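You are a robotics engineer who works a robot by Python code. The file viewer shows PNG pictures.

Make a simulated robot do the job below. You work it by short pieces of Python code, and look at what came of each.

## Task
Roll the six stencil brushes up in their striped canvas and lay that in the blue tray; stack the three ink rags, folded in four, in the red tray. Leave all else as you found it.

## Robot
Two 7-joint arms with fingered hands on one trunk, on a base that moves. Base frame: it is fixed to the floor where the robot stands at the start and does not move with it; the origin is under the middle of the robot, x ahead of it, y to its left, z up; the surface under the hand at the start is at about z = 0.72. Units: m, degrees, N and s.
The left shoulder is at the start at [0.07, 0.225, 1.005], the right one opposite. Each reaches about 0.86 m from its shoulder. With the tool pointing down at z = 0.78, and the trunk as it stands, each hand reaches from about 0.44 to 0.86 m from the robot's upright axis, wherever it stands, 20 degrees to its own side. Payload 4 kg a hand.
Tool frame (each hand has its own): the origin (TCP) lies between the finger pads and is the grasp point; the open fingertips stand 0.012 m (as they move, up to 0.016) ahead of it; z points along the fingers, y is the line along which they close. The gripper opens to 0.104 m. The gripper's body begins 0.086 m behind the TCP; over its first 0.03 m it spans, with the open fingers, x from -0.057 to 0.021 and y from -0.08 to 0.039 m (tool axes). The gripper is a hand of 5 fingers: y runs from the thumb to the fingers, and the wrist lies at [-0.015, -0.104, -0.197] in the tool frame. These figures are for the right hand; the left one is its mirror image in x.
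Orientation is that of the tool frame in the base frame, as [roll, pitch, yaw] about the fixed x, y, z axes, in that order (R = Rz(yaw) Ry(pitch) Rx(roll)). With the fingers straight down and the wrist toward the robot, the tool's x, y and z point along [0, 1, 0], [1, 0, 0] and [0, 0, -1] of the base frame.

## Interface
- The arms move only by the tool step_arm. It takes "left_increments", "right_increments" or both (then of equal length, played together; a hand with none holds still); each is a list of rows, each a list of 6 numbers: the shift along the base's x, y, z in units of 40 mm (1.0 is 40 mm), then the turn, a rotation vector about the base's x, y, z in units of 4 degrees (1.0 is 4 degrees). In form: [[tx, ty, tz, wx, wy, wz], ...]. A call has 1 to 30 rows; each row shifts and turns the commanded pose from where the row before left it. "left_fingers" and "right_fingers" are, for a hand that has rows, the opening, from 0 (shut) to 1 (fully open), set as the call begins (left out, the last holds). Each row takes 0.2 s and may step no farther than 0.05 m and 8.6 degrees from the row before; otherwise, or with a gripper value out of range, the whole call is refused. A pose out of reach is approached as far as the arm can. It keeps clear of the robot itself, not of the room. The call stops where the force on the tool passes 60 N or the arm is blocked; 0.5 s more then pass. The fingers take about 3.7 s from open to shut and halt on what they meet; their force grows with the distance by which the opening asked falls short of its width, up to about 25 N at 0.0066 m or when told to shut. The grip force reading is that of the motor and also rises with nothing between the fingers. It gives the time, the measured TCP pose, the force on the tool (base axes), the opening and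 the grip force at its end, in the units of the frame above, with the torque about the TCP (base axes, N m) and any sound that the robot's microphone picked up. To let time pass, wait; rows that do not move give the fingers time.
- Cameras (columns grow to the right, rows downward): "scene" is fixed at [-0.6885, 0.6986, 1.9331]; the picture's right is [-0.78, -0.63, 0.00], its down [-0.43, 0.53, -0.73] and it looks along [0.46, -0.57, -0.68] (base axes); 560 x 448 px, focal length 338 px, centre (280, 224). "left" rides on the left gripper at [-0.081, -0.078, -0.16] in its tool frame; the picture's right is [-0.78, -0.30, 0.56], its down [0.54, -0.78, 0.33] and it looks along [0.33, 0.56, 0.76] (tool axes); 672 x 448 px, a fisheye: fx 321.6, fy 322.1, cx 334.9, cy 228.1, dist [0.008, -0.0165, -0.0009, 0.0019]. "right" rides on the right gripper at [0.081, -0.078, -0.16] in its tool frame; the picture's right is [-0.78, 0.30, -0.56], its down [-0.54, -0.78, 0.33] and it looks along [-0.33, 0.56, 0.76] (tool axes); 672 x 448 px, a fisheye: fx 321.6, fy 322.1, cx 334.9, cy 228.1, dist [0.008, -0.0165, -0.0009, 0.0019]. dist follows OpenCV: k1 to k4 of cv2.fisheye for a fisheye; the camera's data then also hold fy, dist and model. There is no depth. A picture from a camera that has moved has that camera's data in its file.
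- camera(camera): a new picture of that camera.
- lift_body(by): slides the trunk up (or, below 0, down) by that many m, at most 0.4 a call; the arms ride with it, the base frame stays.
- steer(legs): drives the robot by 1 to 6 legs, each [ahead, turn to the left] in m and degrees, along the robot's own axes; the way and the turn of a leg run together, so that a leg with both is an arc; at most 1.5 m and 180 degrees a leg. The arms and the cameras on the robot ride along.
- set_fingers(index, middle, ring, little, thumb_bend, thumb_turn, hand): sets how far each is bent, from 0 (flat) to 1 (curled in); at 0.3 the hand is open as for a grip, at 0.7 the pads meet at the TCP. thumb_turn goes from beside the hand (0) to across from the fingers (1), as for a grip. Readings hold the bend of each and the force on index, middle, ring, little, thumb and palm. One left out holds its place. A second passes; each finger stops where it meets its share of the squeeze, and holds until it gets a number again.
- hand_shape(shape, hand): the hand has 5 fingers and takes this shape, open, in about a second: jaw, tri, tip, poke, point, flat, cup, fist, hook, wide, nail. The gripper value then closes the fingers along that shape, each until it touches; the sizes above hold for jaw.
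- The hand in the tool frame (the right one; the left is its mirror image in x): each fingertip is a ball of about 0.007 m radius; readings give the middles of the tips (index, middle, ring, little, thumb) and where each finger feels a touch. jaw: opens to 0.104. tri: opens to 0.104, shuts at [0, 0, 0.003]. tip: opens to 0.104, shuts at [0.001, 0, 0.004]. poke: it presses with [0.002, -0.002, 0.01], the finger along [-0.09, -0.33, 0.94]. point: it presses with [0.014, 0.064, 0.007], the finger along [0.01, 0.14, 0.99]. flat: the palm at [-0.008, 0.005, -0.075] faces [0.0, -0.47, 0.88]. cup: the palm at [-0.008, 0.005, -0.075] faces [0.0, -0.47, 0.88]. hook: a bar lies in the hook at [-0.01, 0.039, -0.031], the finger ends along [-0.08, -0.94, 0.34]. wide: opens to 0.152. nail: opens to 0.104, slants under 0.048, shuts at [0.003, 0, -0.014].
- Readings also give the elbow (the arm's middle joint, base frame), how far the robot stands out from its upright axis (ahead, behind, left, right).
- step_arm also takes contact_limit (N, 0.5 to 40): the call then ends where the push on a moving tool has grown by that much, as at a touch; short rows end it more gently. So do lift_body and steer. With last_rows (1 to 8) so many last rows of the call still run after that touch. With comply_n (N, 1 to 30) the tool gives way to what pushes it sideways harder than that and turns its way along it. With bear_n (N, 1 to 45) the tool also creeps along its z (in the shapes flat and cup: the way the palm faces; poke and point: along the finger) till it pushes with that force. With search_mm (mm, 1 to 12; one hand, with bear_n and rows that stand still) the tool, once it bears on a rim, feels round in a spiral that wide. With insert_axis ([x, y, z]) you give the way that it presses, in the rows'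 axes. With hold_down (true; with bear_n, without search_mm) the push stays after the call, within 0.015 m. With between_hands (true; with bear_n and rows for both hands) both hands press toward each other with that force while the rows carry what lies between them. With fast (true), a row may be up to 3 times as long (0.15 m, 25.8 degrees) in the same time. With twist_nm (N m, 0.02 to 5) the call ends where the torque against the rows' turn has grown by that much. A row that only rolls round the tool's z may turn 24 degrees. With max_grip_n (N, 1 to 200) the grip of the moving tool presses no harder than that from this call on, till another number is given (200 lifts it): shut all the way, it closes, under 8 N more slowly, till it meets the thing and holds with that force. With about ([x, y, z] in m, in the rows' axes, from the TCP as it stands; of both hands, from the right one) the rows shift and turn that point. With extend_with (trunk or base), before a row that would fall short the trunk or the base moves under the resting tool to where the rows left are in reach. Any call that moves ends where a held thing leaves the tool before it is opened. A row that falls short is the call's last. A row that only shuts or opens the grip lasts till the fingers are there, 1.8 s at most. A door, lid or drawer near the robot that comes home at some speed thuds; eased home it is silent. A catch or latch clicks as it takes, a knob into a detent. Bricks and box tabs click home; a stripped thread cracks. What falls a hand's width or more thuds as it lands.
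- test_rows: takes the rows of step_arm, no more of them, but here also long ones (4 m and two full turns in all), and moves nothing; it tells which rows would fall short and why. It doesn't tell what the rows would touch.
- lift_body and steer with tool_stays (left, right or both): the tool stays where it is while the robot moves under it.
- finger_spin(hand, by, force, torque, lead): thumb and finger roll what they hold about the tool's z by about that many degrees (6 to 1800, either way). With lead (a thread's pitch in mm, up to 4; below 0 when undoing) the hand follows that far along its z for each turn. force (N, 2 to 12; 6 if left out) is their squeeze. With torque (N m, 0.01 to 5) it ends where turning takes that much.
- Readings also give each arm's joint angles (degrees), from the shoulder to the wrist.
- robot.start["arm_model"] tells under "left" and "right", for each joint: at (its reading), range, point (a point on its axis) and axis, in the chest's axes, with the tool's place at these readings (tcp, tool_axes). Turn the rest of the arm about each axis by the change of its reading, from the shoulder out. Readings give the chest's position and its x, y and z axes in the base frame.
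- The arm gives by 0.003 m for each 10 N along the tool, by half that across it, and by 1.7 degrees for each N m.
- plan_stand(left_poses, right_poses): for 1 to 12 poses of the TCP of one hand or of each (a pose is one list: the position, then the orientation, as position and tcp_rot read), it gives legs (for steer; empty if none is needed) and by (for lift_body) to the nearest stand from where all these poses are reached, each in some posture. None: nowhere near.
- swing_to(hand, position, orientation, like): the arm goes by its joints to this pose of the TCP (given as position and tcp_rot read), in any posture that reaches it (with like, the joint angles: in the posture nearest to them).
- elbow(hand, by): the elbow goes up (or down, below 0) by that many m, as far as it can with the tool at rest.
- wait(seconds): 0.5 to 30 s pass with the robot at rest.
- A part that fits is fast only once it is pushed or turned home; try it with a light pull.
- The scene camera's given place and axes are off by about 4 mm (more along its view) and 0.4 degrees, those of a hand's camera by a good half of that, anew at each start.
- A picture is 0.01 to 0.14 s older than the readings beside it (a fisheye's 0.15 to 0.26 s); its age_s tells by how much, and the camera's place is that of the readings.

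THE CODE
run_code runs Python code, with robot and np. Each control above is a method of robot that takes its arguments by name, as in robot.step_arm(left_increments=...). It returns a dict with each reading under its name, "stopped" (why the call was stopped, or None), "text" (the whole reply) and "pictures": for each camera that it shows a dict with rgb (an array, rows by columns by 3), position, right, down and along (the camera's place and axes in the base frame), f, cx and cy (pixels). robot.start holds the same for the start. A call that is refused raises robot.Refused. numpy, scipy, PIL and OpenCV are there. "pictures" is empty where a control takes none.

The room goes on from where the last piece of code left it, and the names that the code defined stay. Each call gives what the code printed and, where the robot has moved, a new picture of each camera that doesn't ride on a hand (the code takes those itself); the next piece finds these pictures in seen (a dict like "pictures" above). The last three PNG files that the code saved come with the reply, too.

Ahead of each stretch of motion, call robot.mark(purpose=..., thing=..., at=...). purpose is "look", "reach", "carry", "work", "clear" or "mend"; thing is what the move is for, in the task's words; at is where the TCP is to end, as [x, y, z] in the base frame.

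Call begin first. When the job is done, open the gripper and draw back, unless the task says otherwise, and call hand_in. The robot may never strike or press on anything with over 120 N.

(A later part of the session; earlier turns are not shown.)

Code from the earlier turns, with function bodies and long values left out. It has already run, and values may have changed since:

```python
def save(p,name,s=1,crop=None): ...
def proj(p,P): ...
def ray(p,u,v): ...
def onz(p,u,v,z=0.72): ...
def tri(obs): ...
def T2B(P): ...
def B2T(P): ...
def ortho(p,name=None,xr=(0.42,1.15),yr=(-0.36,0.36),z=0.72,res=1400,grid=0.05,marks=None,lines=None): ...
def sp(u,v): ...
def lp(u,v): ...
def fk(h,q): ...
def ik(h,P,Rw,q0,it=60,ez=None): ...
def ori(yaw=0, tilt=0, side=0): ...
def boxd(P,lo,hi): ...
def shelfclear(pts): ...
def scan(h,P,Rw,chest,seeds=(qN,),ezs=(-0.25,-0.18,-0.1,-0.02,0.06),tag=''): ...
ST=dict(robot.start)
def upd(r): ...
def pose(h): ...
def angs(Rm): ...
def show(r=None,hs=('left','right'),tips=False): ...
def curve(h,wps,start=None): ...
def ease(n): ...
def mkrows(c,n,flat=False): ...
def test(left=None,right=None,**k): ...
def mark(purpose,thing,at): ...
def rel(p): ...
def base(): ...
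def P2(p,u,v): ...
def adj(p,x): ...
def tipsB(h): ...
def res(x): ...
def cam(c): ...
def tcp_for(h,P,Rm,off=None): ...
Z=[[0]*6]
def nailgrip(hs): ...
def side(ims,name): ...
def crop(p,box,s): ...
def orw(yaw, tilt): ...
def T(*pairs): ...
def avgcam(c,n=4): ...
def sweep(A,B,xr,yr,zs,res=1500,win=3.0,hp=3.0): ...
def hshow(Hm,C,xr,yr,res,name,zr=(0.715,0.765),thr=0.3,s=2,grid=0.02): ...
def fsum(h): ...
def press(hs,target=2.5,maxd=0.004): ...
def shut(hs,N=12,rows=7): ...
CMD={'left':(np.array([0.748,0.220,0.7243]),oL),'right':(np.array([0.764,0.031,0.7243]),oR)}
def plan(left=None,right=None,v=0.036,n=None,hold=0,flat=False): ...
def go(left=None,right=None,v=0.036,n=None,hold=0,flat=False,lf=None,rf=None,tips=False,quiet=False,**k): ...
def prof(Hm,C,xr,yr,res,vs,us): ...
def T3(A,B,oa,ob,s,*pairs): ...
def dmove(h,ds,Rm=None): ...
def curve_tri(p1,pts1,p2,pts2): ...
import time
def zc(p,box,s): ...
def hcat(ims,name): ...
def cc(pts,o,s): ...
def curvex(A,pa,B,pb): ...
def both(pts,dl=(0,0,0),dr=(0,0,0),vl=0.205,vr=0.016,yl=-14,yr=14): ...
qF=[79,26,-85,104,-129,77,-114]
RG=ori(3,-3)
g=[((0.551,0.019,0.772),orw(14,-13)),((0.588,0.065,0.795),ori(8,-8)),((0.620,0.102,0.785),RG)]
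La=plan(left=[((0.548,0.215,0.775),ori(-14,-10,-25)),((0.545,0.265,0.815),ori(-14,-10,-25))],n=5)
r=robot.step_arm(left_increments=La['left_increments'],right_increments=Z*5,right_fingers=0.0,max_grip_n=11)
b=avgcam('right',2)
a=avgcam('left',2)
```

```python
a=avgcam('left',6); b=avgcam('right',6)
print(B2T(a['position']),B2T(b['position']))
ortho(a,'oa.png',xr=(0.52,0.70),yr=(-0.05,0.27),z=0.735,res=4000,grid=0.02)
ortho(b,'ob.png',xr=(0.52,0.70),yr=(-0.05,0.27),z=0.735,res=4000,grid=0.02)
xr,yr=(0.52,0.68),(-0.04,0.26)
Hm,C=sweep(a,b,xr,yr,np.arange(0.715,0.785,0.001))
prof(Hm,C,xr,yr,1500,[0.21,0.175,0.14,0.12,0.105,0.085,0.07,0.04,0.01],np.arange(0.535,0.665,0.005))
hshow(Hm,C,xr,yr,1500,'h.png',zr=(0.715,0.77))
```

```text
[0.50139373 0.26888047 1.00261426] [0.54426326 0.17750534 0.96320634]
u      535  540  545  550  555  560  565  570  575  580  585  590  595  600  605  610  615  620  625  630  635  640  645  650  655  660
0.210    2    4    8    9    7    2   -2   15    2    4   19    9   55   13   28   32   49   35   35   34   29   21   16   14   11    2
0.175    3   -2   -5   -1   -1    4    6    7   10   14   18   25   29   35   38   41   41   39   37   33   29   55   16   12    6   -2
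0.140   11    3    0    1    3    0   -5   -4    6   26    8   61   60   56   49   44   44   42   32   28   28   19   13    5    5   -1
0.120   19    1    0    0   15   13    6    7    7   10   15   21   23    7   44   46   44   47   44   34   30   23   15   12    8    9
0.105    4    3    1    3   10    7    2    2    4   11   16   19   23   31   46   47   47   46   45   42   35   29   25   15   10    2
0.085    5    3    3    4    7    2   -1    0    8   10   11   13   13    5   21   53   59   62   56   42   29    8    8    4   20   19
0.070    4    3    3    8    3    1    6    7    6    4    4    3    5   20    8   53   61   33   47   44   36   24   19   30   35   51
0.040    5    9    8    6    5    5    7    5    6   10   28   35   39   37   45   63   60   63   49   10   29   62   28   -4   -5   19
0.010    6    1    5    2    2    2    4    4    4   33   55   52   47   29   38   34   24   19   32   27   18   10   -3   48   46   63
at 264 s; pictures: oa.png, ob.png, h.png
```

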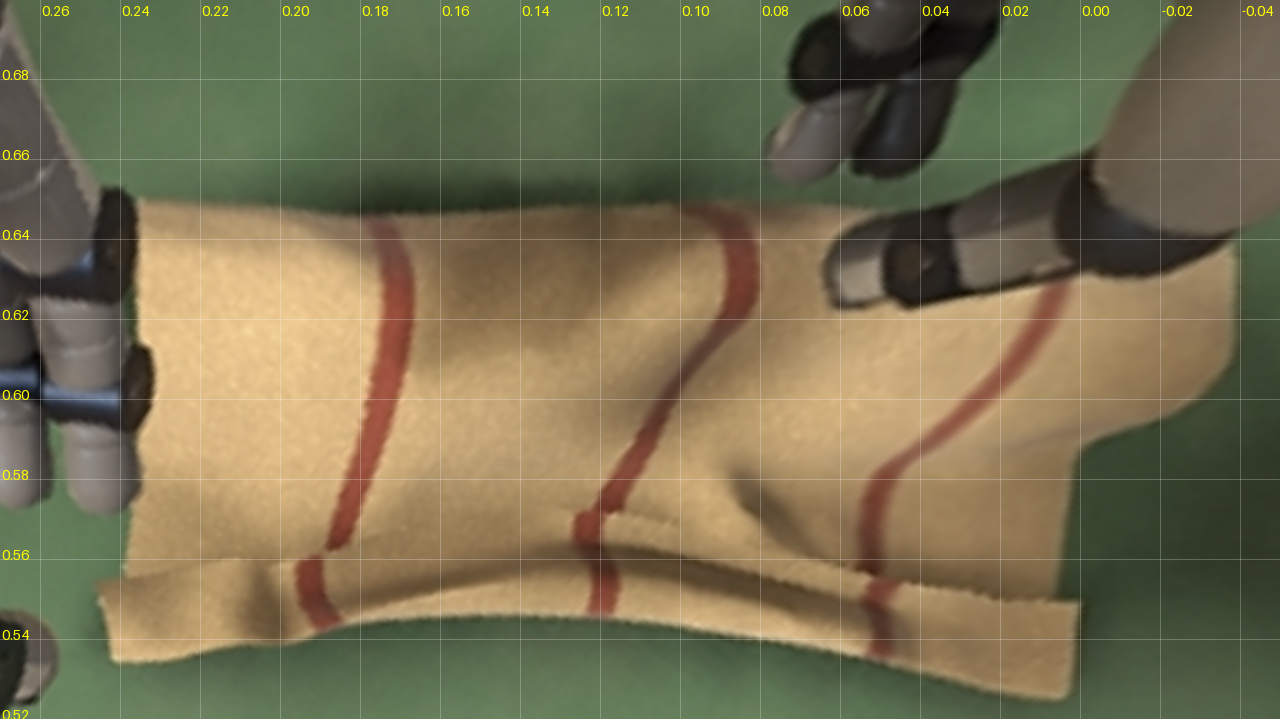

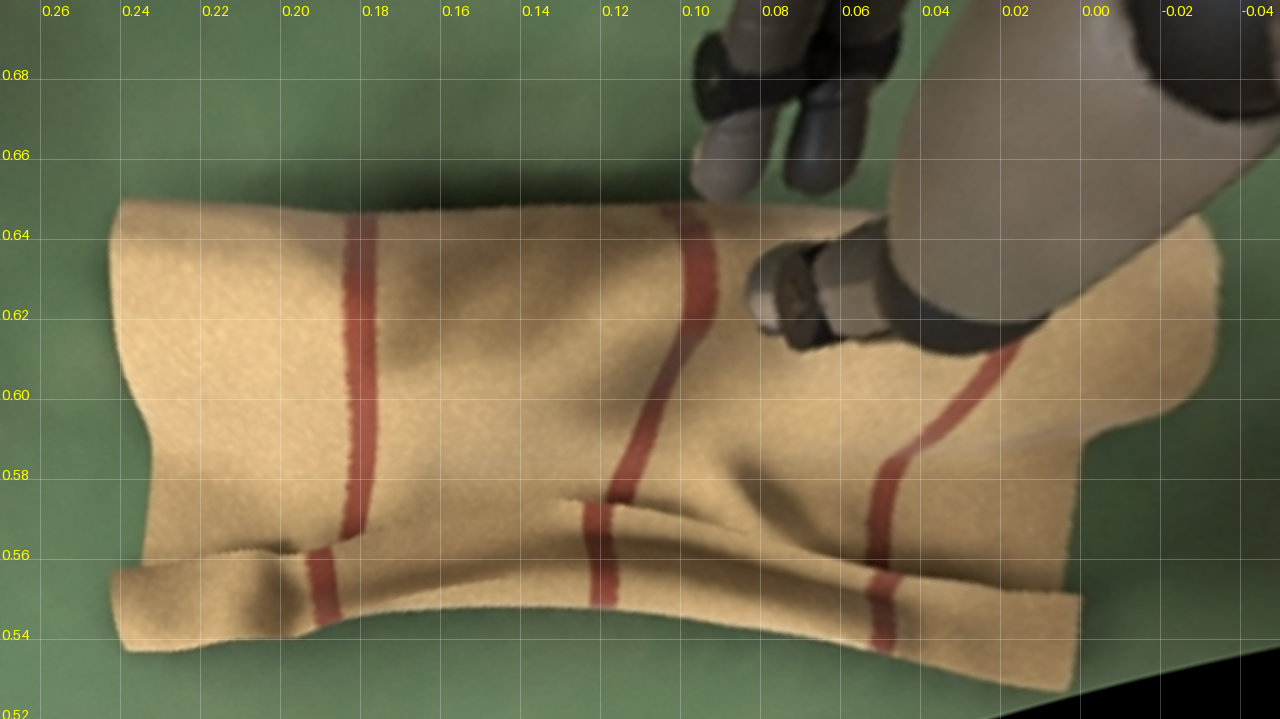

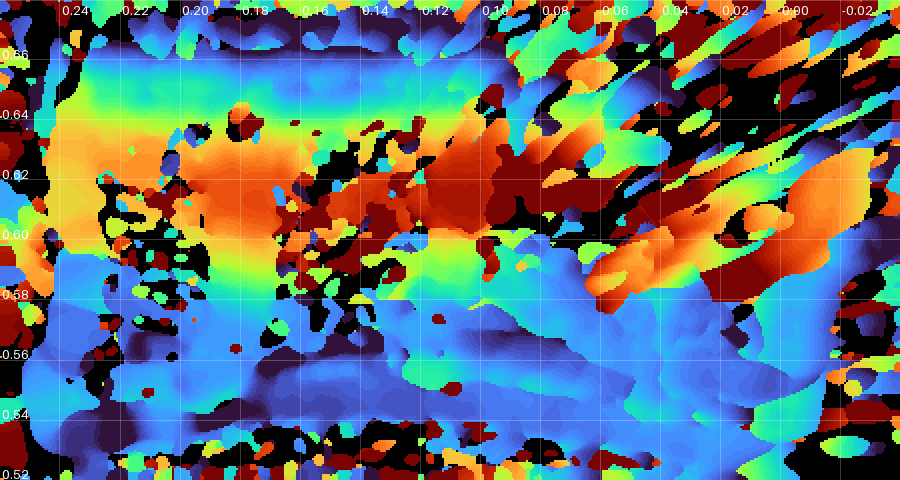

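```python
mark('mend','roll of brushes',(0.617,0.008,0.738))
RL=ori(-9,-2);RR=ori(9,-2)
L=[((0.617,0.213,0.790),RL)];Rr=[((0.617,0.007,0.790),RR)]
r=test(left=L+[((0.617,0.213,0.738),RL)],right=Rr+[((0.617,0.007,0.738),RR)])
if 'every row is in reach' in r['text']:
    go(left=L,right=Rr,n=8,lf=0.62,rf=0.62)
    time.sleep(0.3)
    a=avgcam('left',5); b=avgcam('right',5)
    ortho(a,'oa.png',xr=(0.52,0.70),yr=(-0.05,0.27),z=0.735,res=4000,grid=0.02)
    ortho(b,'ob.png',xr=(0.52,0.70),yr=(-0.05,0.27),z=0.735,res=4000,grid=0.02)
    Hm,C=sweep(a,b,xr,yr,np.arange(0.715,0.785,0.001))
    prof(Hm,C,xr,yr,1500,[0.21,0.175,0.14,0.12,0.105,0.085,0.07,0.04,0.01],np.arange(0.535,0.665,0.005))
    hshow(Hm,C,xr,yr,1500,'h.png',zr=(0.715,0.77))
```

```text
7 rows: every row is in reach
left [0.6171 0.213  0.79  ] [-8.9 -2.1  0.1] F [2.9, 2.3, -3.5] w 0.0652 gf 0.0 [0.0, 0.1, 0.1, 0.0, 0.0, 0.1] q [ 47  53 -61 125  37 -78  56] elb [0.37 0.51 0.96]
right [0.6169 0.0069 0.7905] [ 8.8 -2.2  0.1] F [1.2, 0.3, -0.7] w 0.0638 gf 0.1 [0.0, 0.1, 0.0, 0.0, 0.0, 0.0] q [  74   28  -92  116 -142   81  -98] elb [ 0.49 -0.33  1.01]
t 266.0
u      535  540  545  550  555  560  565  570  575  580  585  590  595  600  605  610  615  620  625  630  635  640  645  650  655  660
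0.210   -5   46    7    4    3    2    2    0   16   -1   29   34   26   42   45   15   43   51   54   51   31   22   29   18   65    4
0.175    3   -4   -5   -5   -5   -5   -2    1    3    7   12   19   25   31   35   37   37   36   61   54   46   35   26   17    9   -3
0.140   40   17   -5   -5   -5   -5   -5   10   19   20   56   46    9   -1   30   40   65   55   46   36   27   17    9    0    9   -1
0.120   25   43   23   10   10    9    3    2    2    3    3    7   17   18   27   42   65   57   47   65   59   48   43   22   23   -1
0.105   61   53   49   31   38   28   30   26   17    1    5   11   13   18   24   40   42   42   41   39   64   43   42   19   10    1
0.085   50   47   39   25   40   42   14   10    7    8    7    8   29   19   25   40   43   65   63   56   48   40   32   24   20   17
0.070   32   32   25   36   23   13    7   26   14    3   21   25   26   50   32   38   65   63   57   51   45   37   31   32   28   18
0.040   26    5    4    3   36    1   -1   -2   -2   -3   -2    2   14   21   27   33   35   39   37   37   30   35   28   18    8   -1
0.010   15    1   11   11   12    2   -2    0   65   64   20   17   18   25   26   30   32   33   33   46   45   23   63   14    3   -2
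at 266 s; pictures: scene, oa.png, ob.png, h.png
```

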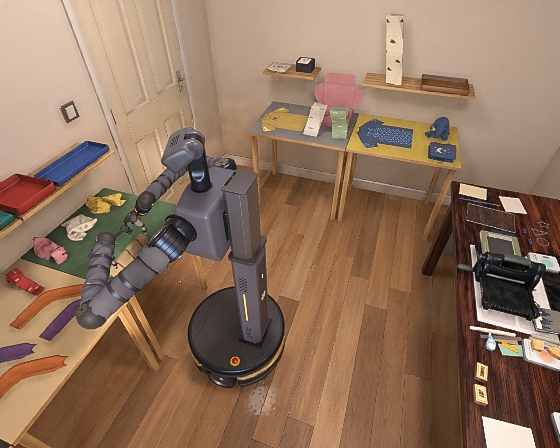

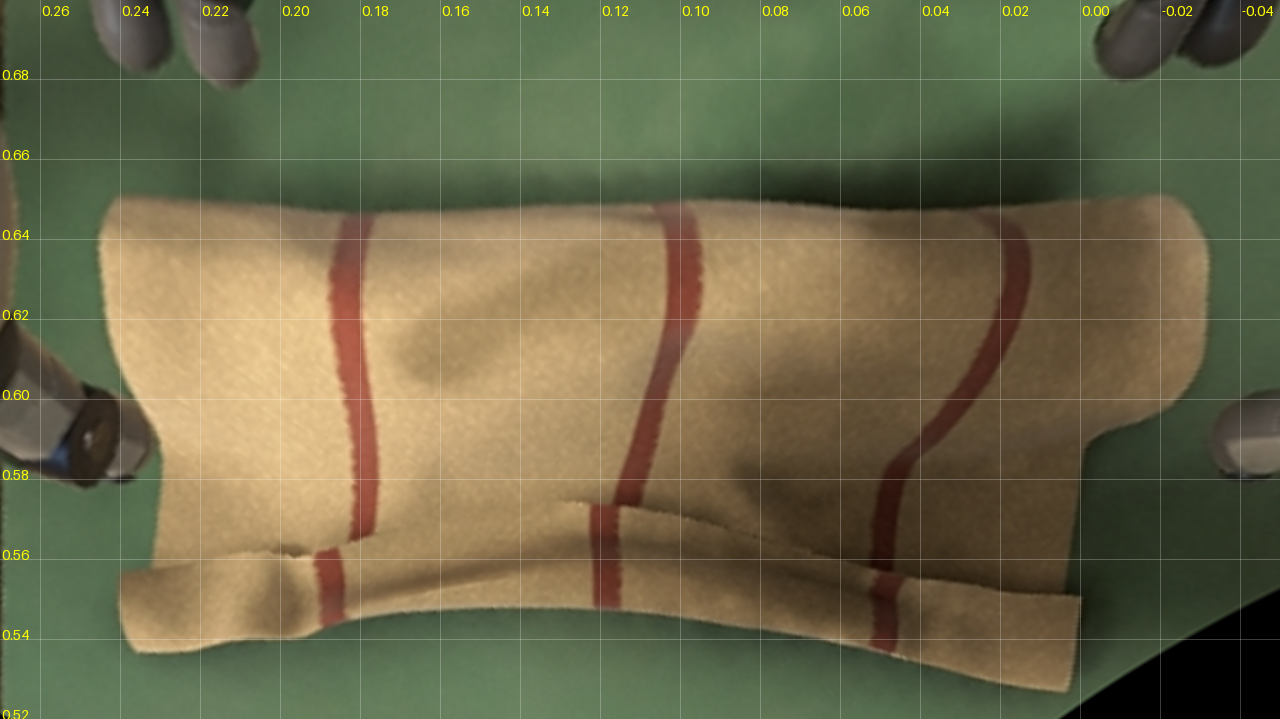

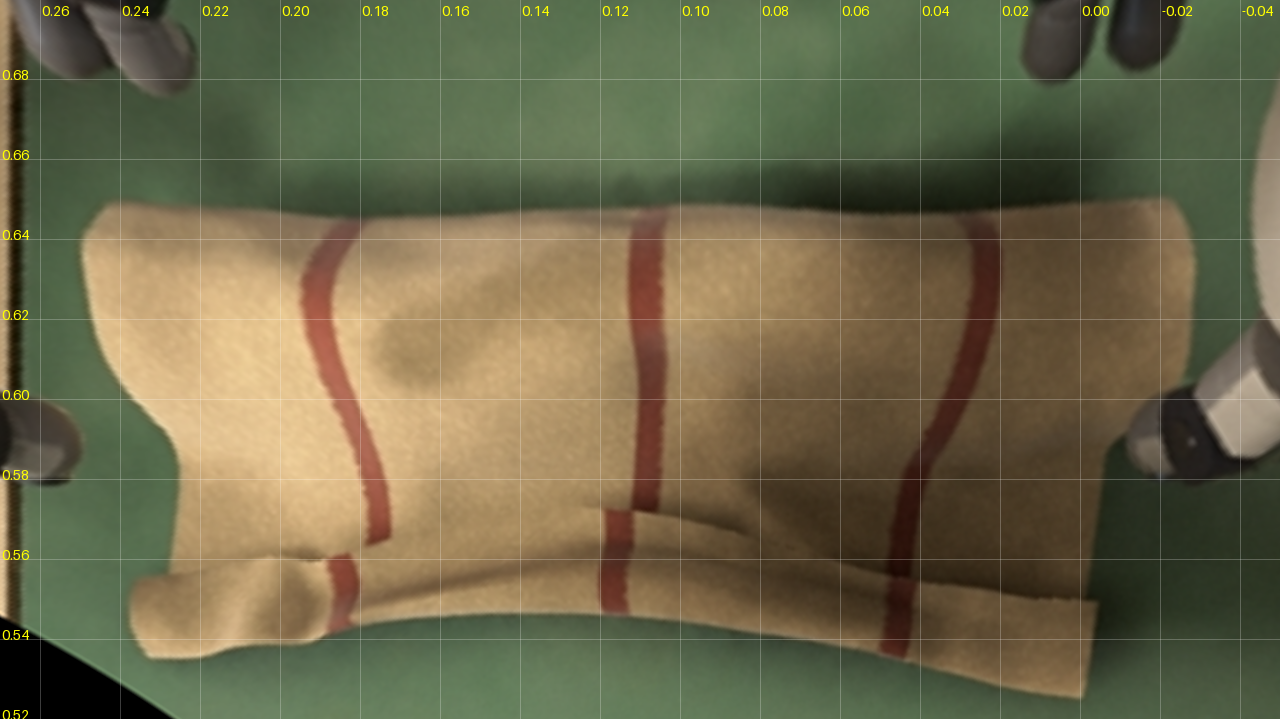

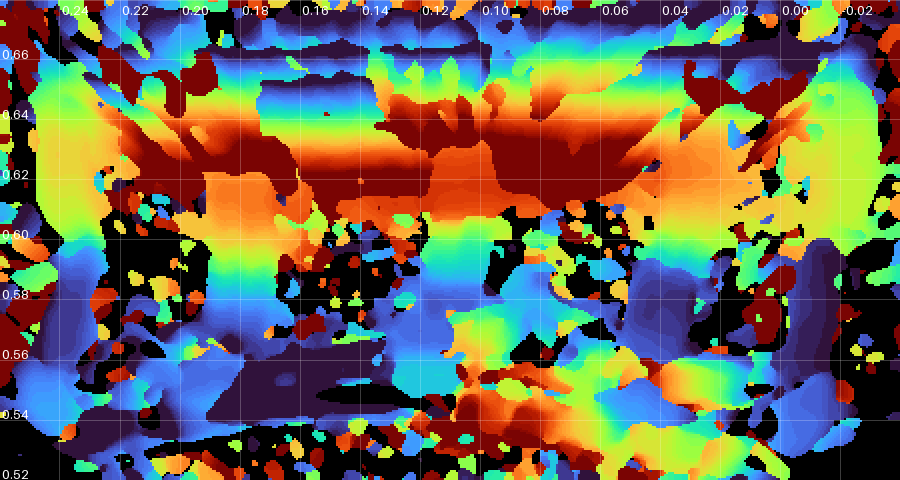

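```python
go(left=[((0.617,0.212,0.738),RL)],right=[((0.617,0.010,0.738),RR)],v=0.022,quiet=True)
shut(('left','right'),14,14)
mark('carry','roll of brushes',(0.617,0.010,0.84))
go(left=[((0.617,0.212,0.775),RL)],right=[((0.617,0.010,0.775),RR)],v=0.010,tips=True)
time.sleep(0.3)
b=avgcam('right',2);a=avgcam('left',2)
save(a,'l.png',2);save(b,'r.png',2)
```

```text
left [0.6171 0.212  0.7382] [-8.9 -2.1 -0. ] F [4.3, 1.5, -2.5] w 0.0 gf 13.8 [0.0, 0.0, 0.1, 0.0, 0.0, 0.1] q [ 41  52 -63 120  30 -72  57] elb [0.36 0.51 0.94]
   tips [[-0.011, 0.002, 0.0035], [0.0131, 0.0, 0.0042], [0.0244, -0.005, -0.065], [0.0372, -0.0053, -0.0697], [0.0001, -0.0069, 0.0041]] [0.7, 0.71, 1.0, 1.0, 0.7, 1.0]
right [0.6172 0.0101 0.7374] [ 9.2 -1.8  0.1] F [-0.5, 0.1, -0.3] w 0.0 gf 14.0 [0.0, 0.0, 0.1, 0.0, 0.1, 0.1] q [  69   27  -96  112 -149   76  -96] elb [ 0.49 -0.33  0.99]
   tips [[0.0108, 0.0016, 0.0046], [-0.0065, 0.0029, 0.0056], [-0.0248, -0.0056, -0.0654], [-0.0364, -0.0059, -0.0702], [0.0006, -0.0083, 0.0036]] [0.7, 0.7, 1.0, 1.0, 0.7, 1.0]
t 271.1
left [0.6173 0.2124 0.7747] [-8.9 -2.1  0.1] F [5.0, 2.1, -6.9] w 0.0 gf 13.7 [0.1, 0.1, 0.1, 0.0, 0.0, 0.0] q [ 46  53 -62 124  35 -76  57] elb [0.37 0.51 0.95]
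   tips [[-0.011, 0.002, 0.0035], [0.0131, 0.0, 0.0042], [0.0244, -0.005, -0.065], [0.0372, -0.0053, -0.0697], [0.0001, -0.0069, 0.0041]] [0.7, 0.71, 1.0, 1.0, 0.7, 1.0]
right [0.6176 0.0099 0.7753] [ 9.2 -2.  -0.2] F [0.2, 0.2, -1.3] w 0.0 gf 14.0 [0.0, 0.0, 0.0, 0.0, 0.1, 0.0] q [  73   28  -94  114 -144   80  -97] elb [ 0.49 -0.33  1.01]
   tips [[0.0105, 0.0033, 0.0042], [-0.0065, 0.0029, 0.0056], [-0.0255, -0.0046, -0.0659], [-0.0369, -0.005, -0.0716], [0.0006, -0.0083, 0.0036]] [0.7, 0.7, 1.0, 1.0, 0.7, 1.0]
t 272.6
at 274 s; pictures: scene, l.png, r.png
```

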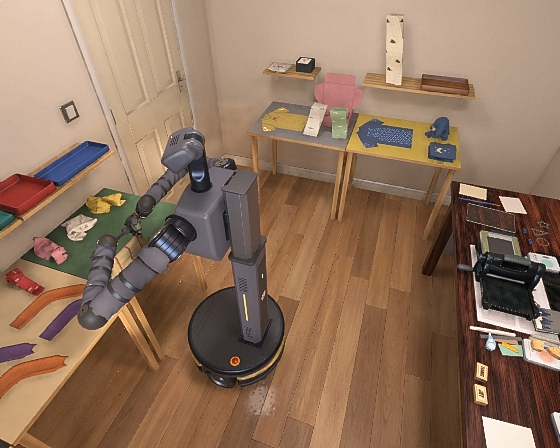

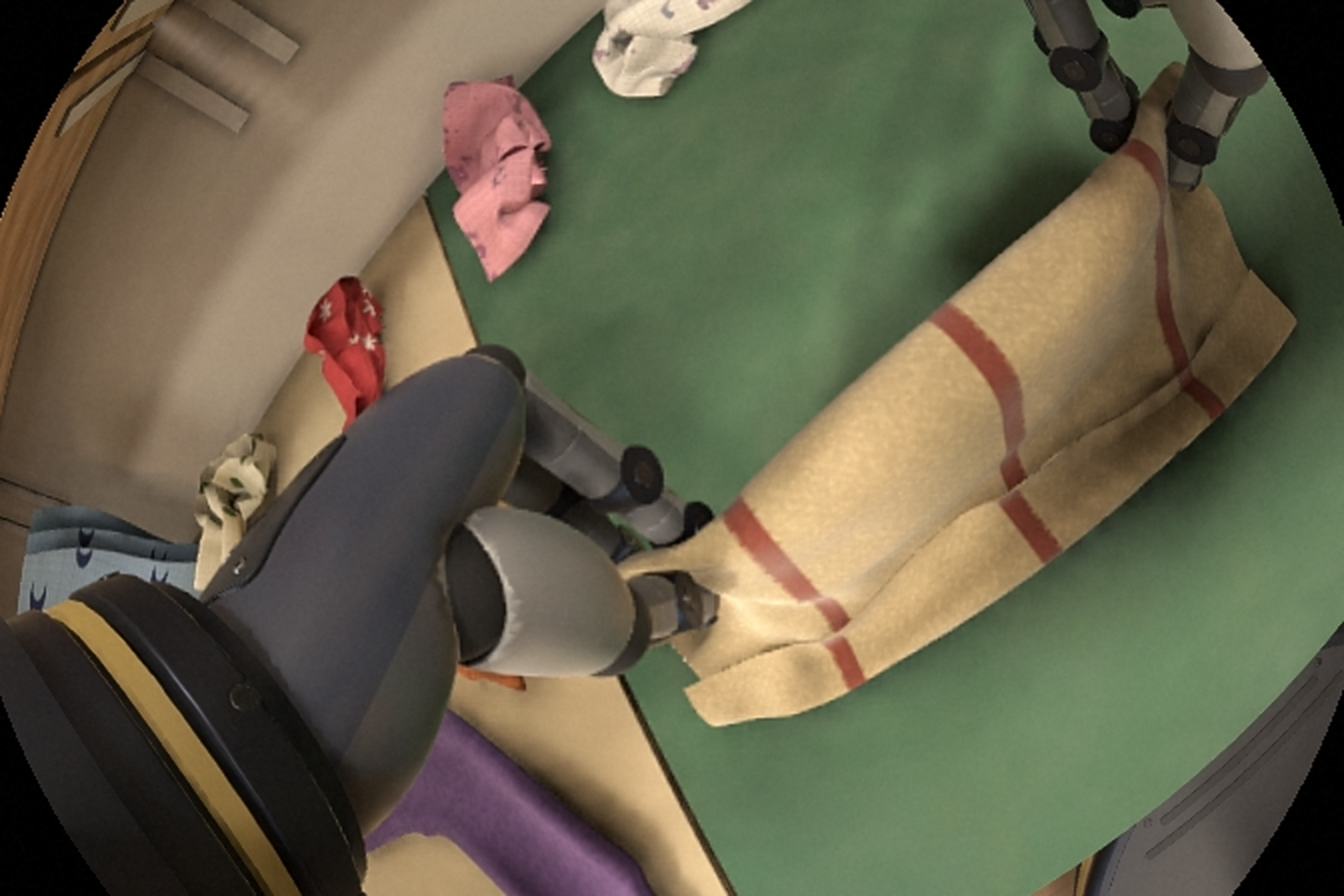

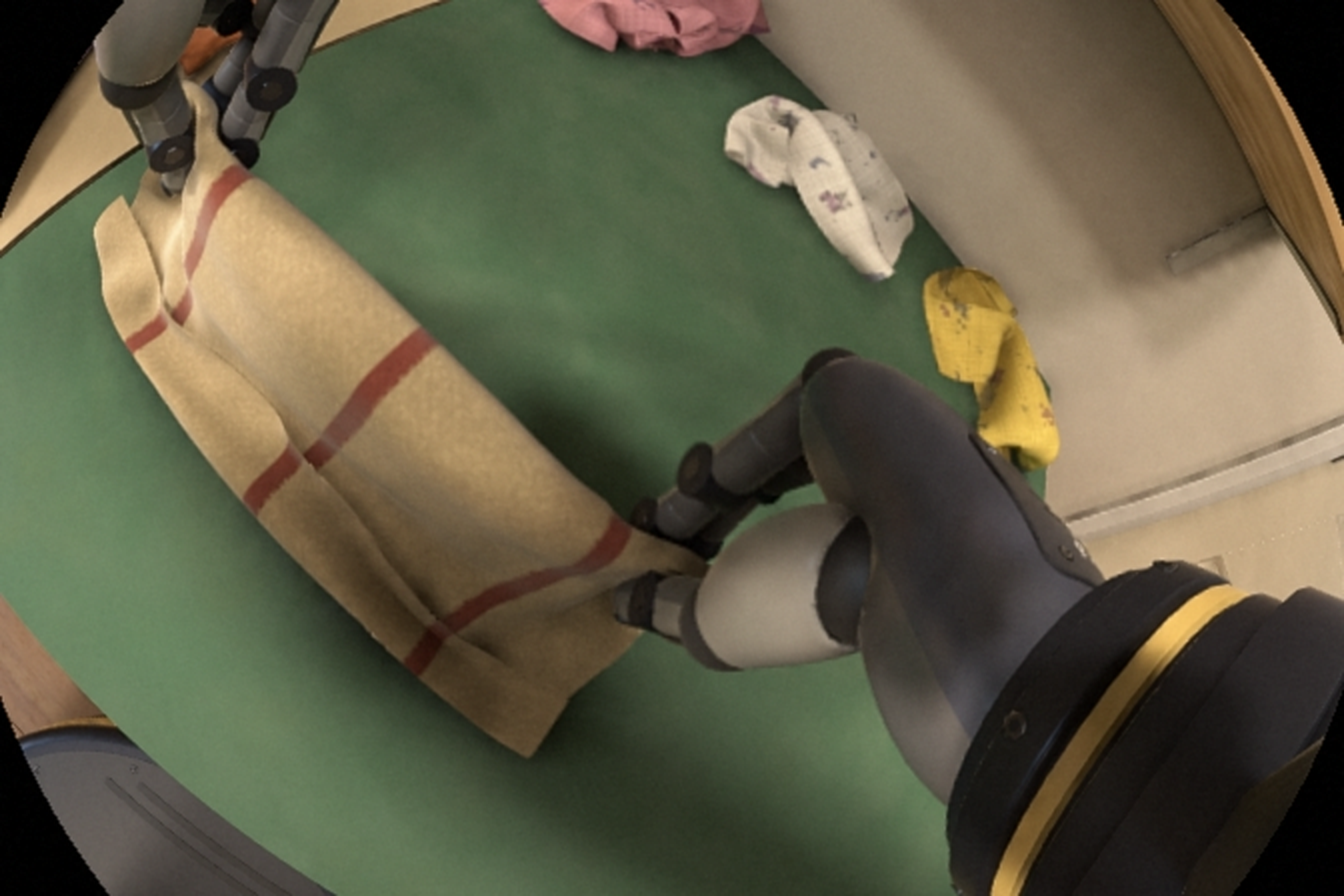

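```python
go(left=[((0.630,0.212,0.875),RL)],right=[((0.630,0.010,0.875),RR)],v=0.022,hold=2)
time.sleep(0.5)
b=avgcam('right',2);a=avgcam('left',2)
save(a,'l.png',2);save(b,'r.png',2)
s=avgcam('scene',4); zc(s,(90,190,200,300),8).save('s.png')
```

```text
left [0.6298 0.2119 0.8747] [-9.3 -1.9 -0.2] F [3.6, 1.4, -5.7] w 0.0 gf 14.7 [0.1, 0.0, 0.0, 0.0, 0.0, 0.0] q [ 57  51 -55 126  49 -87  53] elb [0.4  0.51 0.98]
right [0.6297 0.0105 0.8746] [ 8.6 -2.  -0.2] F [0.3, 0.2, -2.2] w 0.0 gf 13.8 [0.0, 0.0, 0.0, 0.0, 0.1, 0.0] q [  82   28  -85  116 -130   87 -102] elb [ 0.5  -0.33  1.06]
t 275.2
at 276 s; pictures: scene, l.png, r.png, s.png
```

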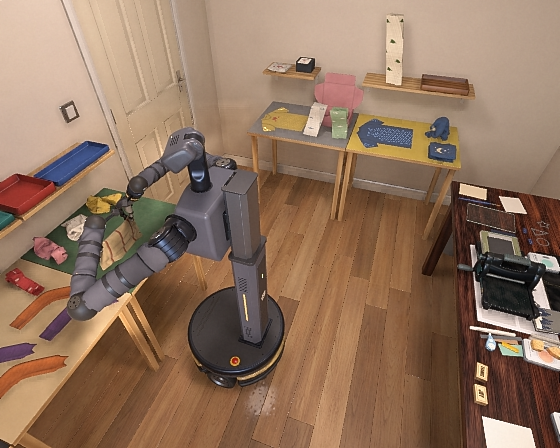

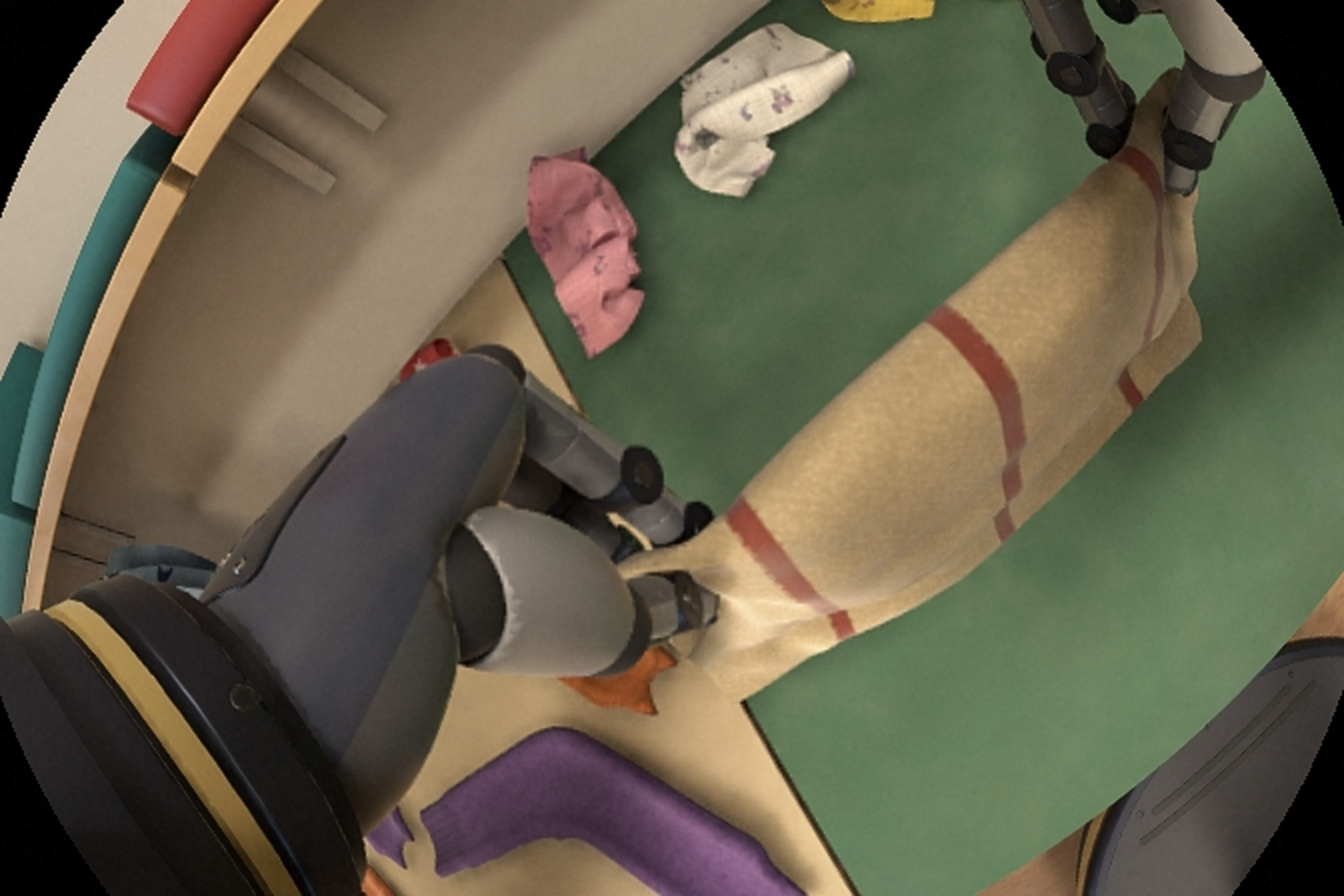

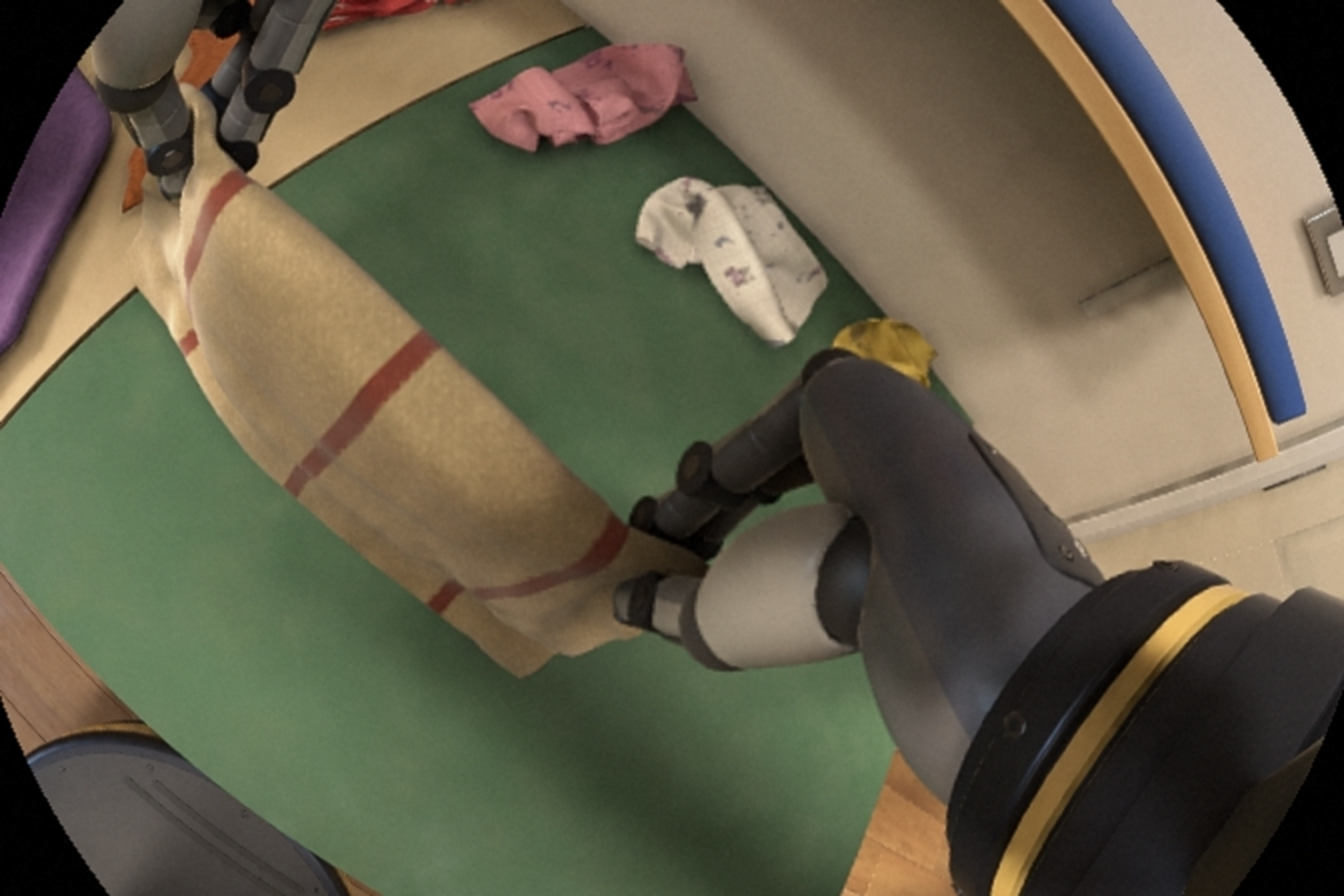

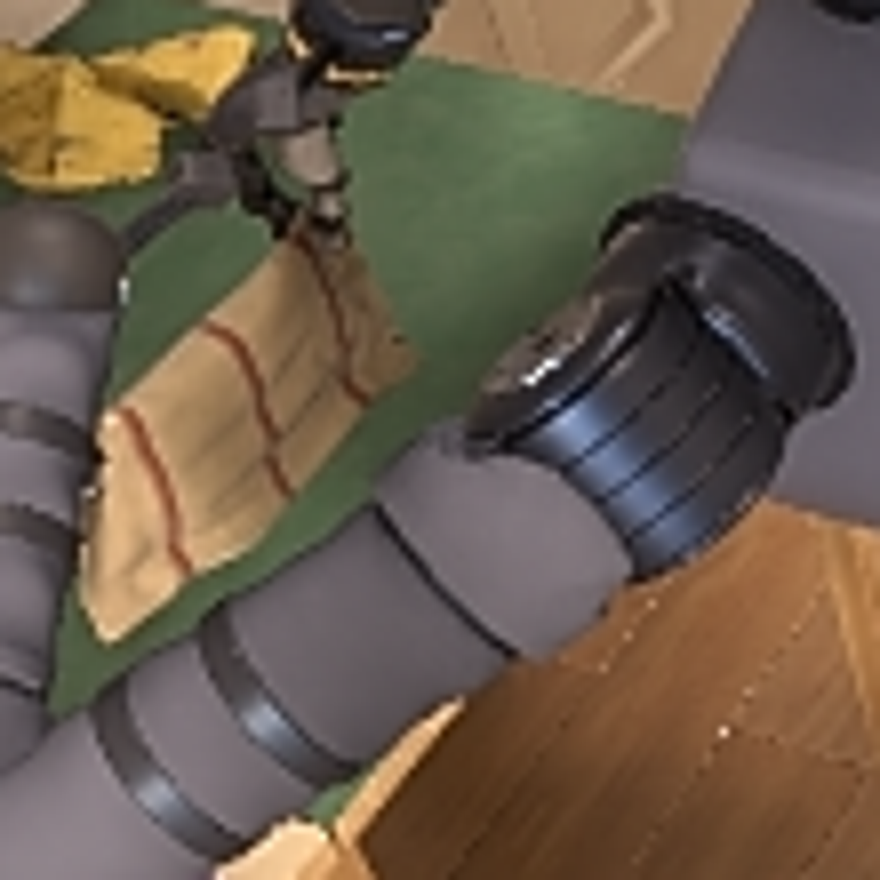

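```python
def sp(x,y,o=(90,190),k=8): return (o[0]+(x+.5)/k-.5,o[1]+(y+.5)/k-.5)
def h2(x,y): return ((x+.5)/2-.5,(y+.5)/2-.5)
for nm,pa,pb,ps in [('mid stripe end',(1005,540),(293,492),(289,496)),('R stripe end',(1136,406),(435,609),(364,404)),('L stripe end',(845,638),(185,351),(188,575)),('R corner',(1201,340),(522,677),(420,358))]:
    X,e=tri([(a,*h2(*pa)),(b,*h2(*pb)),(s,*sp(*ps))]);print(nm,np.round(B2T(X),4),e)
    X,e=tri([(a,*h2(*pa)),(b,*h2(*pb))]);print('   hands only',np.round(B2T(X),4))
qL=ST['left_joints'] if 'left_joints' in ST else None
print([k for k in ST if 'joint' in k])
qL=[57,51,-55,126,49,-87,53]
for cz in (1.30,1.38):
    ch=np.array([0.258,0.036,cz])
    for P,tl in (((0.995,0.008,1.15),0),((0.96,0.008,1.075),0),((0.995,0.008,1.15),10)):
        scan('left',P,ori(-9,tl),ch,seeds=(qL,),ezs=(-0.15,-0.05),tag='cz %.2f tilt %d'%(cz,tl))
        scan('right',(P[0],P[1]-0.202,P[2]),ori(9,tl),ch,seeds=(qF,),ezs=(-0.15,-0.05),tag='cz %.2f'%cz)
```

```text
mid stripe end [0.5973 0.1249 0.7886] [array([ 0.1, -3.3]), array([-2.3, -3.7]), array([0.8, 0. ])]
   hands only [0.6002 0.125  0.7673]
R stripe end [0.5973 0.053  0.7952] [array([ 0.2, -2.2]), array([-2.3, -3.6]), array([ 0.7, -0.1])]
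   hands only [0.6    0.0477 0.777 ]
L stripe end [0.606  0.1969 0.7952] [array([-1.2, -2.1]), array([-0.6, -3.2]), array([1. , 0.1])]
   hands only [0.6071 0.1996 0.7835]
R corner [0.5968 0.0062 0.788 ] [array([ 1.3, -3.1]), array([-2.3, -1.7]), array([0.2, 0.1])]
   hands only [ 0.6008 -0.0028  0.766 ]
['left_joint angles', 'right_joint angles', "left joints allow a turn about the tool's z of", "right joints allow a turn about the tool's z of"]
left (0.995, 0.008, 1.15) cz 1.30 tilt 0
   q[ 79  -7 -43  43  28 -78  27] elbow[0.65 0.2  1.25] clr 0.171
right (0.995, -0.194, 1.15) cz 1.30
   q[  78   29  -55   62 -124   74 -164] elbow[ 0.62 -0.34  1.25] clr 0.171
left (0.96, 0.008, 1.075) cz 1.30 tilt 0
   q[ 59 -12 -25  59   4 -82  20] elbow[0.61 0.18 1.15] clr 0.096
   q[ 81   5 -77  59  50 -68  47] elbow[0.65 0.27 1.25] clr 0.096
right (0.96, -0.194, 1.075) cz 1.30
   q[  57   26  -32   75 -143   80 -167] elbow[ 0.59 -0.32  1.15] clr 0.096
   q[  78   39  -75   75 -118   62 -151] elbow[ 0.59 -0.38  1.25] clr 0.096
left (0.995, 0.008, 1.15) cz 1.30 tilt 10
   q[ 62 -20 -10  60 -10 -77  11] elbow[0.61 0.15 1.17] clr 0.155
   q[ 80   3 -64  59  37 -70  42] elbow[0.65 0.26 1.25] clr 0.157
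right (0.995, -0.194, 1.15) cz 1.30
   q[  78   37  -63   74 -124   62 -154] elbow[ 0.6  -0.37  1.25] clr 0.157
left (0.995, 0.008, 1.15) cz 1.38 tilt 0
   q[ 80  -1 -73  44  49 -64  38] elbow[0.65 0.24 1.33] clr 0.171
right (0.995, -0.194, 1.15) cz 1.38
   q[  79   33  -74   62 -116   59 -158] elbow[ 0.61 -0.35  1.33] clr 0.171
left (0.96, 0.008, 1.075) cz 1.38 tilt 0
   q[ 61  -2 -51  55  22 -69  35] elbow[0.62 0.23 1.23] clr 0.096
   q[ 82   4 -96  55  57 -54  55] elbow[0.65 0.27 1.33] clr 0.096
right (0.96, -0.194, 1.075) cz 1.38
   q[  56   31  -48   71 -136   65 -161] elbow[ 0.58 -0.35  1.23] clr 0.096
   q[  79   38  -92   71 -115   47 -146] elbow[ 0.59 -0.38  1.33] clr 0.096
left (0.995, 0.008, 1.15) cz 1.38 tilt 10
   q[ 60  -7 -36  58   8 -69  27] elbow[0.62 0.21 1.23] clr 0.157
   q[ 81   6 -83  58  43 -57  54] elbow[0.65 0.28 1.33] clr 0.157
right (0.995, -0.194, 1.15) cz 1.38
   q[  57   28  -37   73 -143   65 -165] elbow[ 0.58 -0.33  1.23] clr 0.157
   q[  78   39  -80   73 -123   48 -147] elbow[ 0.59 -0.38  1.33] clr 0.157
at 276 s; pictures: none, as the robot has not moved
```

```python
mark('carry','roll of brushes',(1.02,-0.203,1.18))
r=robot.lift_body(by=0.26);show(r);base()
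L=[((0.715,-0.001,1.195),orw(-9,6))];Rr=[((0.715,-0.203,1.195),orw(9,6))]
r=test(left=L,right=Rr,v=0.03)
if 'every row is in reach' in r['text']:
    go(left=L,right=Rr,v=0.03)
    r=robot.steer(legs=[[0.122,0]]);show(r);base()
    time.sleep(0.5)
    b=avgcam('right',3);a=avgcam('left',3)
    save(a,'l.png',2);save(b,'r.png',2)
```

```text
left [0.6302 0.2113 1.134 ] [-9.3 -1.9 -0.2] F [2.8, 1.3, -6.8] w 0.0 gf 14.4 [0.0, 0.0, 0.0, 0.0, 0.0, 0.1] q [ 58  52 -56 126  49 -87  54] elb [0.4  0.51 1.25]
right [0.63   0.0106 1.1336] [ 8.6 -2.  -0.2] F [0.3, 0.4, -1.4] w 0.0 gf 13.6 [0.1, 0.0, 0.0, 0.0, 0.1, 0.0] q [  82   28  -85  116 -130   87 -102] elb [ 0.5  -0.33  1.31]
t 279.5
base [0.139 0.036] -0.4 chest [0.137 0.036 1.356]
10 rows: every row is in reach
left [ 7.1460e-01 -1.1000e-03  1.1961e+00] [-9.   6.1  1.2] F [4.3, 3.8, -4.6] w 0.0 gf 14.1 [0.1, 0.1, 0.0, 0.0, 0.1, 0.0] q [ 73  12 -65  98  34 -95  60] elb [0.52 0.31 1.27]
right [ 0.7149 -0.2032  1.1962] [ 9.1  6.1 -0.7] F [1.1, 0.6, -1.6] w 0.0 gf 13.5 [0.1, 0.1, 0.0, 0.0, 0.1, 0.0] q [  84   59  -78  112 -121   66 -133] elb [ 0.39 -0.46  1.34]
t 282.3
left [ 0.8372 -0.002   1.1949] [-8.9  6.   1.1] F [5.2, 1.2, -2.7] w 0.0 gf 13.7 [0.0, 0.0, 0.1, 0.0, 0.0, 0.1] q [ 73  12 -65  98  34 -95  60] elb [0.64 0.31 1.27]
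right [ 0.8372 -0.2044  1.1947] [ 9.2  6.  -0.7] F [0.1, -0.6, -1.0] w 0.0 gf 13.8 [0.0, 0.0, 0.0, 0.0, 0.1, 0.0] q [  84   59  -78  112 -121   66 -133] elb [ 0.51 -0.47  1.34]
t 284.4
base [0.256 0.032] -0.3 chest [0.259 0.035 1.356]
at 285 s; pictures: scene, l.png, r.png
```

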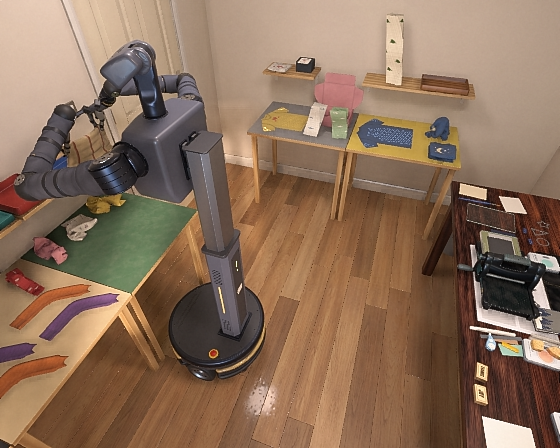

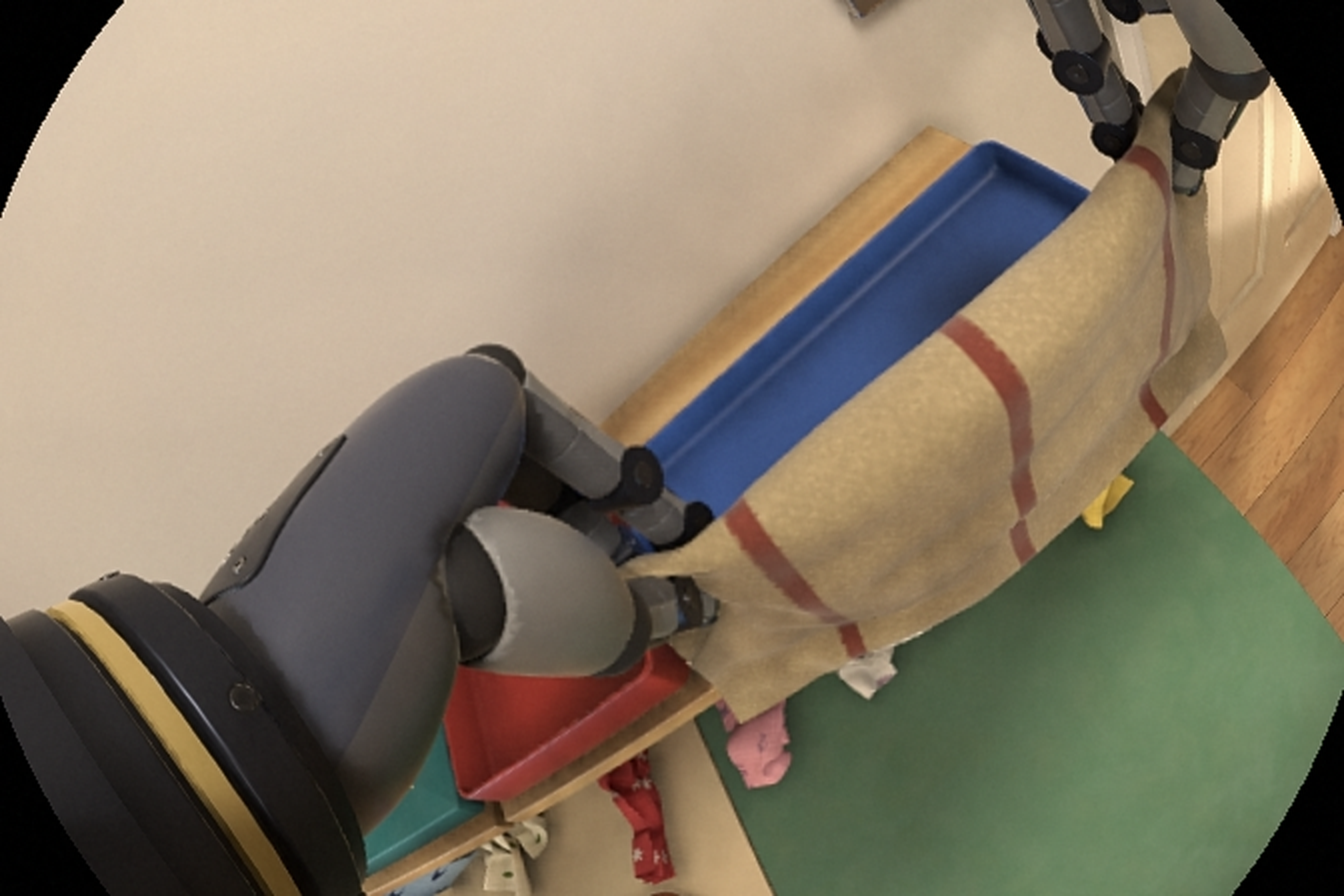

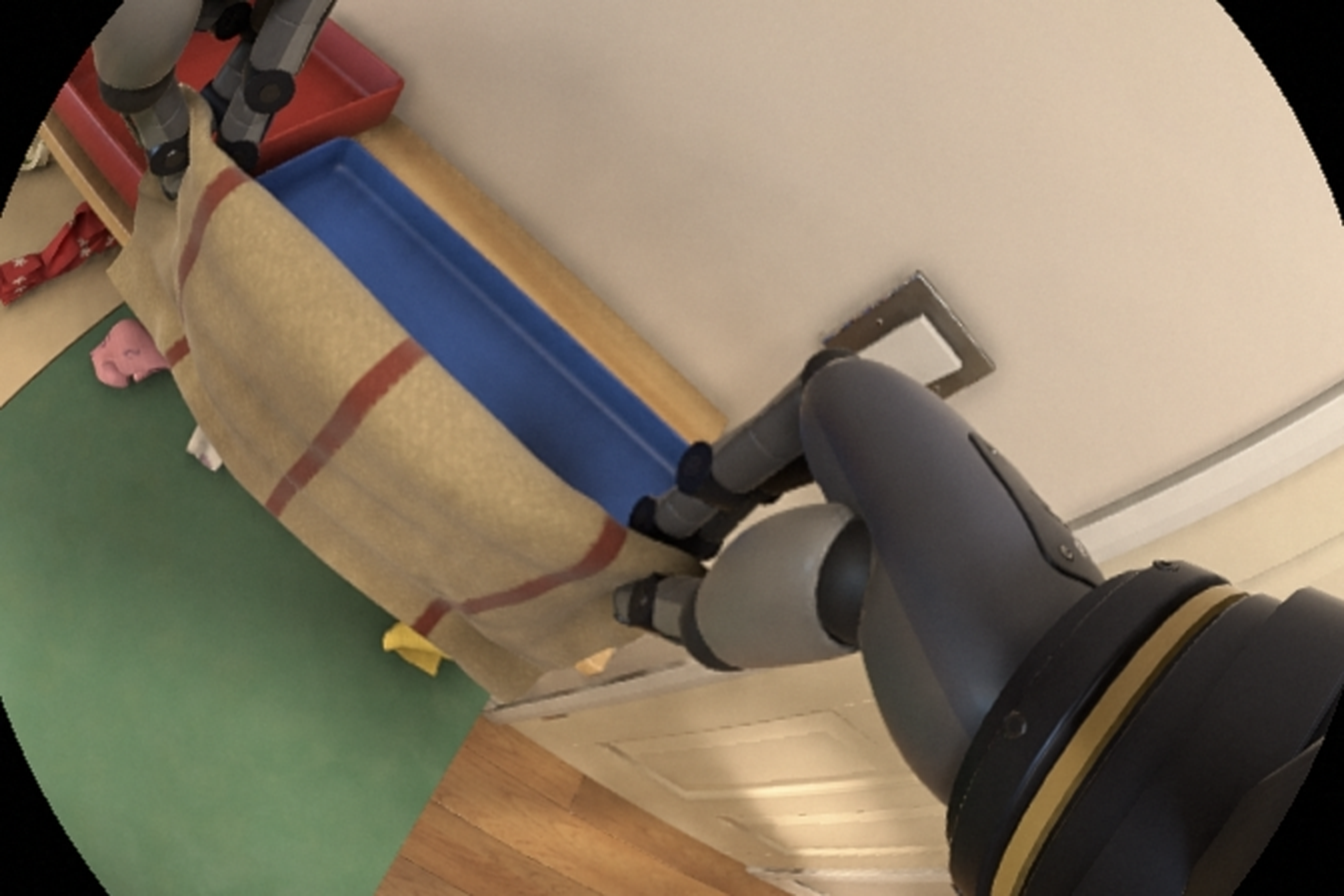

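```python
ortho(a,'oa.png',xr=(0.85,1.13),yr=(-0.32,0.30),z=1.065,res=2000,grid=0.02)
ortho(b,'ob.png',xr=(0.85,1.13),yr=(-0.32,0.30),z=1.065,res=2000,grid=0.02)
for nm,pa,pb in [('mid stripe end',(1025,561),(274,513)),('R stripe end',(1163,424),(420,633)),('L stripe end',(856,655),(171,362))]:
    X,e=tri([(a,*h2(*pa)),(b,*h2(*pb))]);print(nm,np.round(B2T(X),4),e)
L=[((0.93,-0.001,1.197),orw(-9,12)),((1.02,-0.001,1.175),orw(-9,16))];Rr=[((0.93,-0.203,1.197),orw(9,12)),((1.02,-0.203,1.175),orw(9,16))]
ex=[(1.015,1.135,16),(0.985,1.115,16),(0.955,1.068,12)]
r=test(left=L+[((u,-0.001,z),orw(-9,t)) for u,z,t in ex],right=Rr+[((u,-0.203,z),orw(9,t)) for u,z,t in ex],v=0.03)
```

```text
mid stripe end [ 0.8073 -0.0893  1.0883] [array([-0., -0.]), array([-0.,  0.])]
R stripe end [ 0.805  -0.1664  1.1005] [array([-0.1, -0.2]), array([-0.1,  0.1])]
L stripe end [ 0.8152 -0.015   1.1063] [array([-0.1, -0.2]), array([-0.1,  0.1])]
13 rows: every row is in reach
at 285 s; pictures: scene, oa.png, ob.png
```

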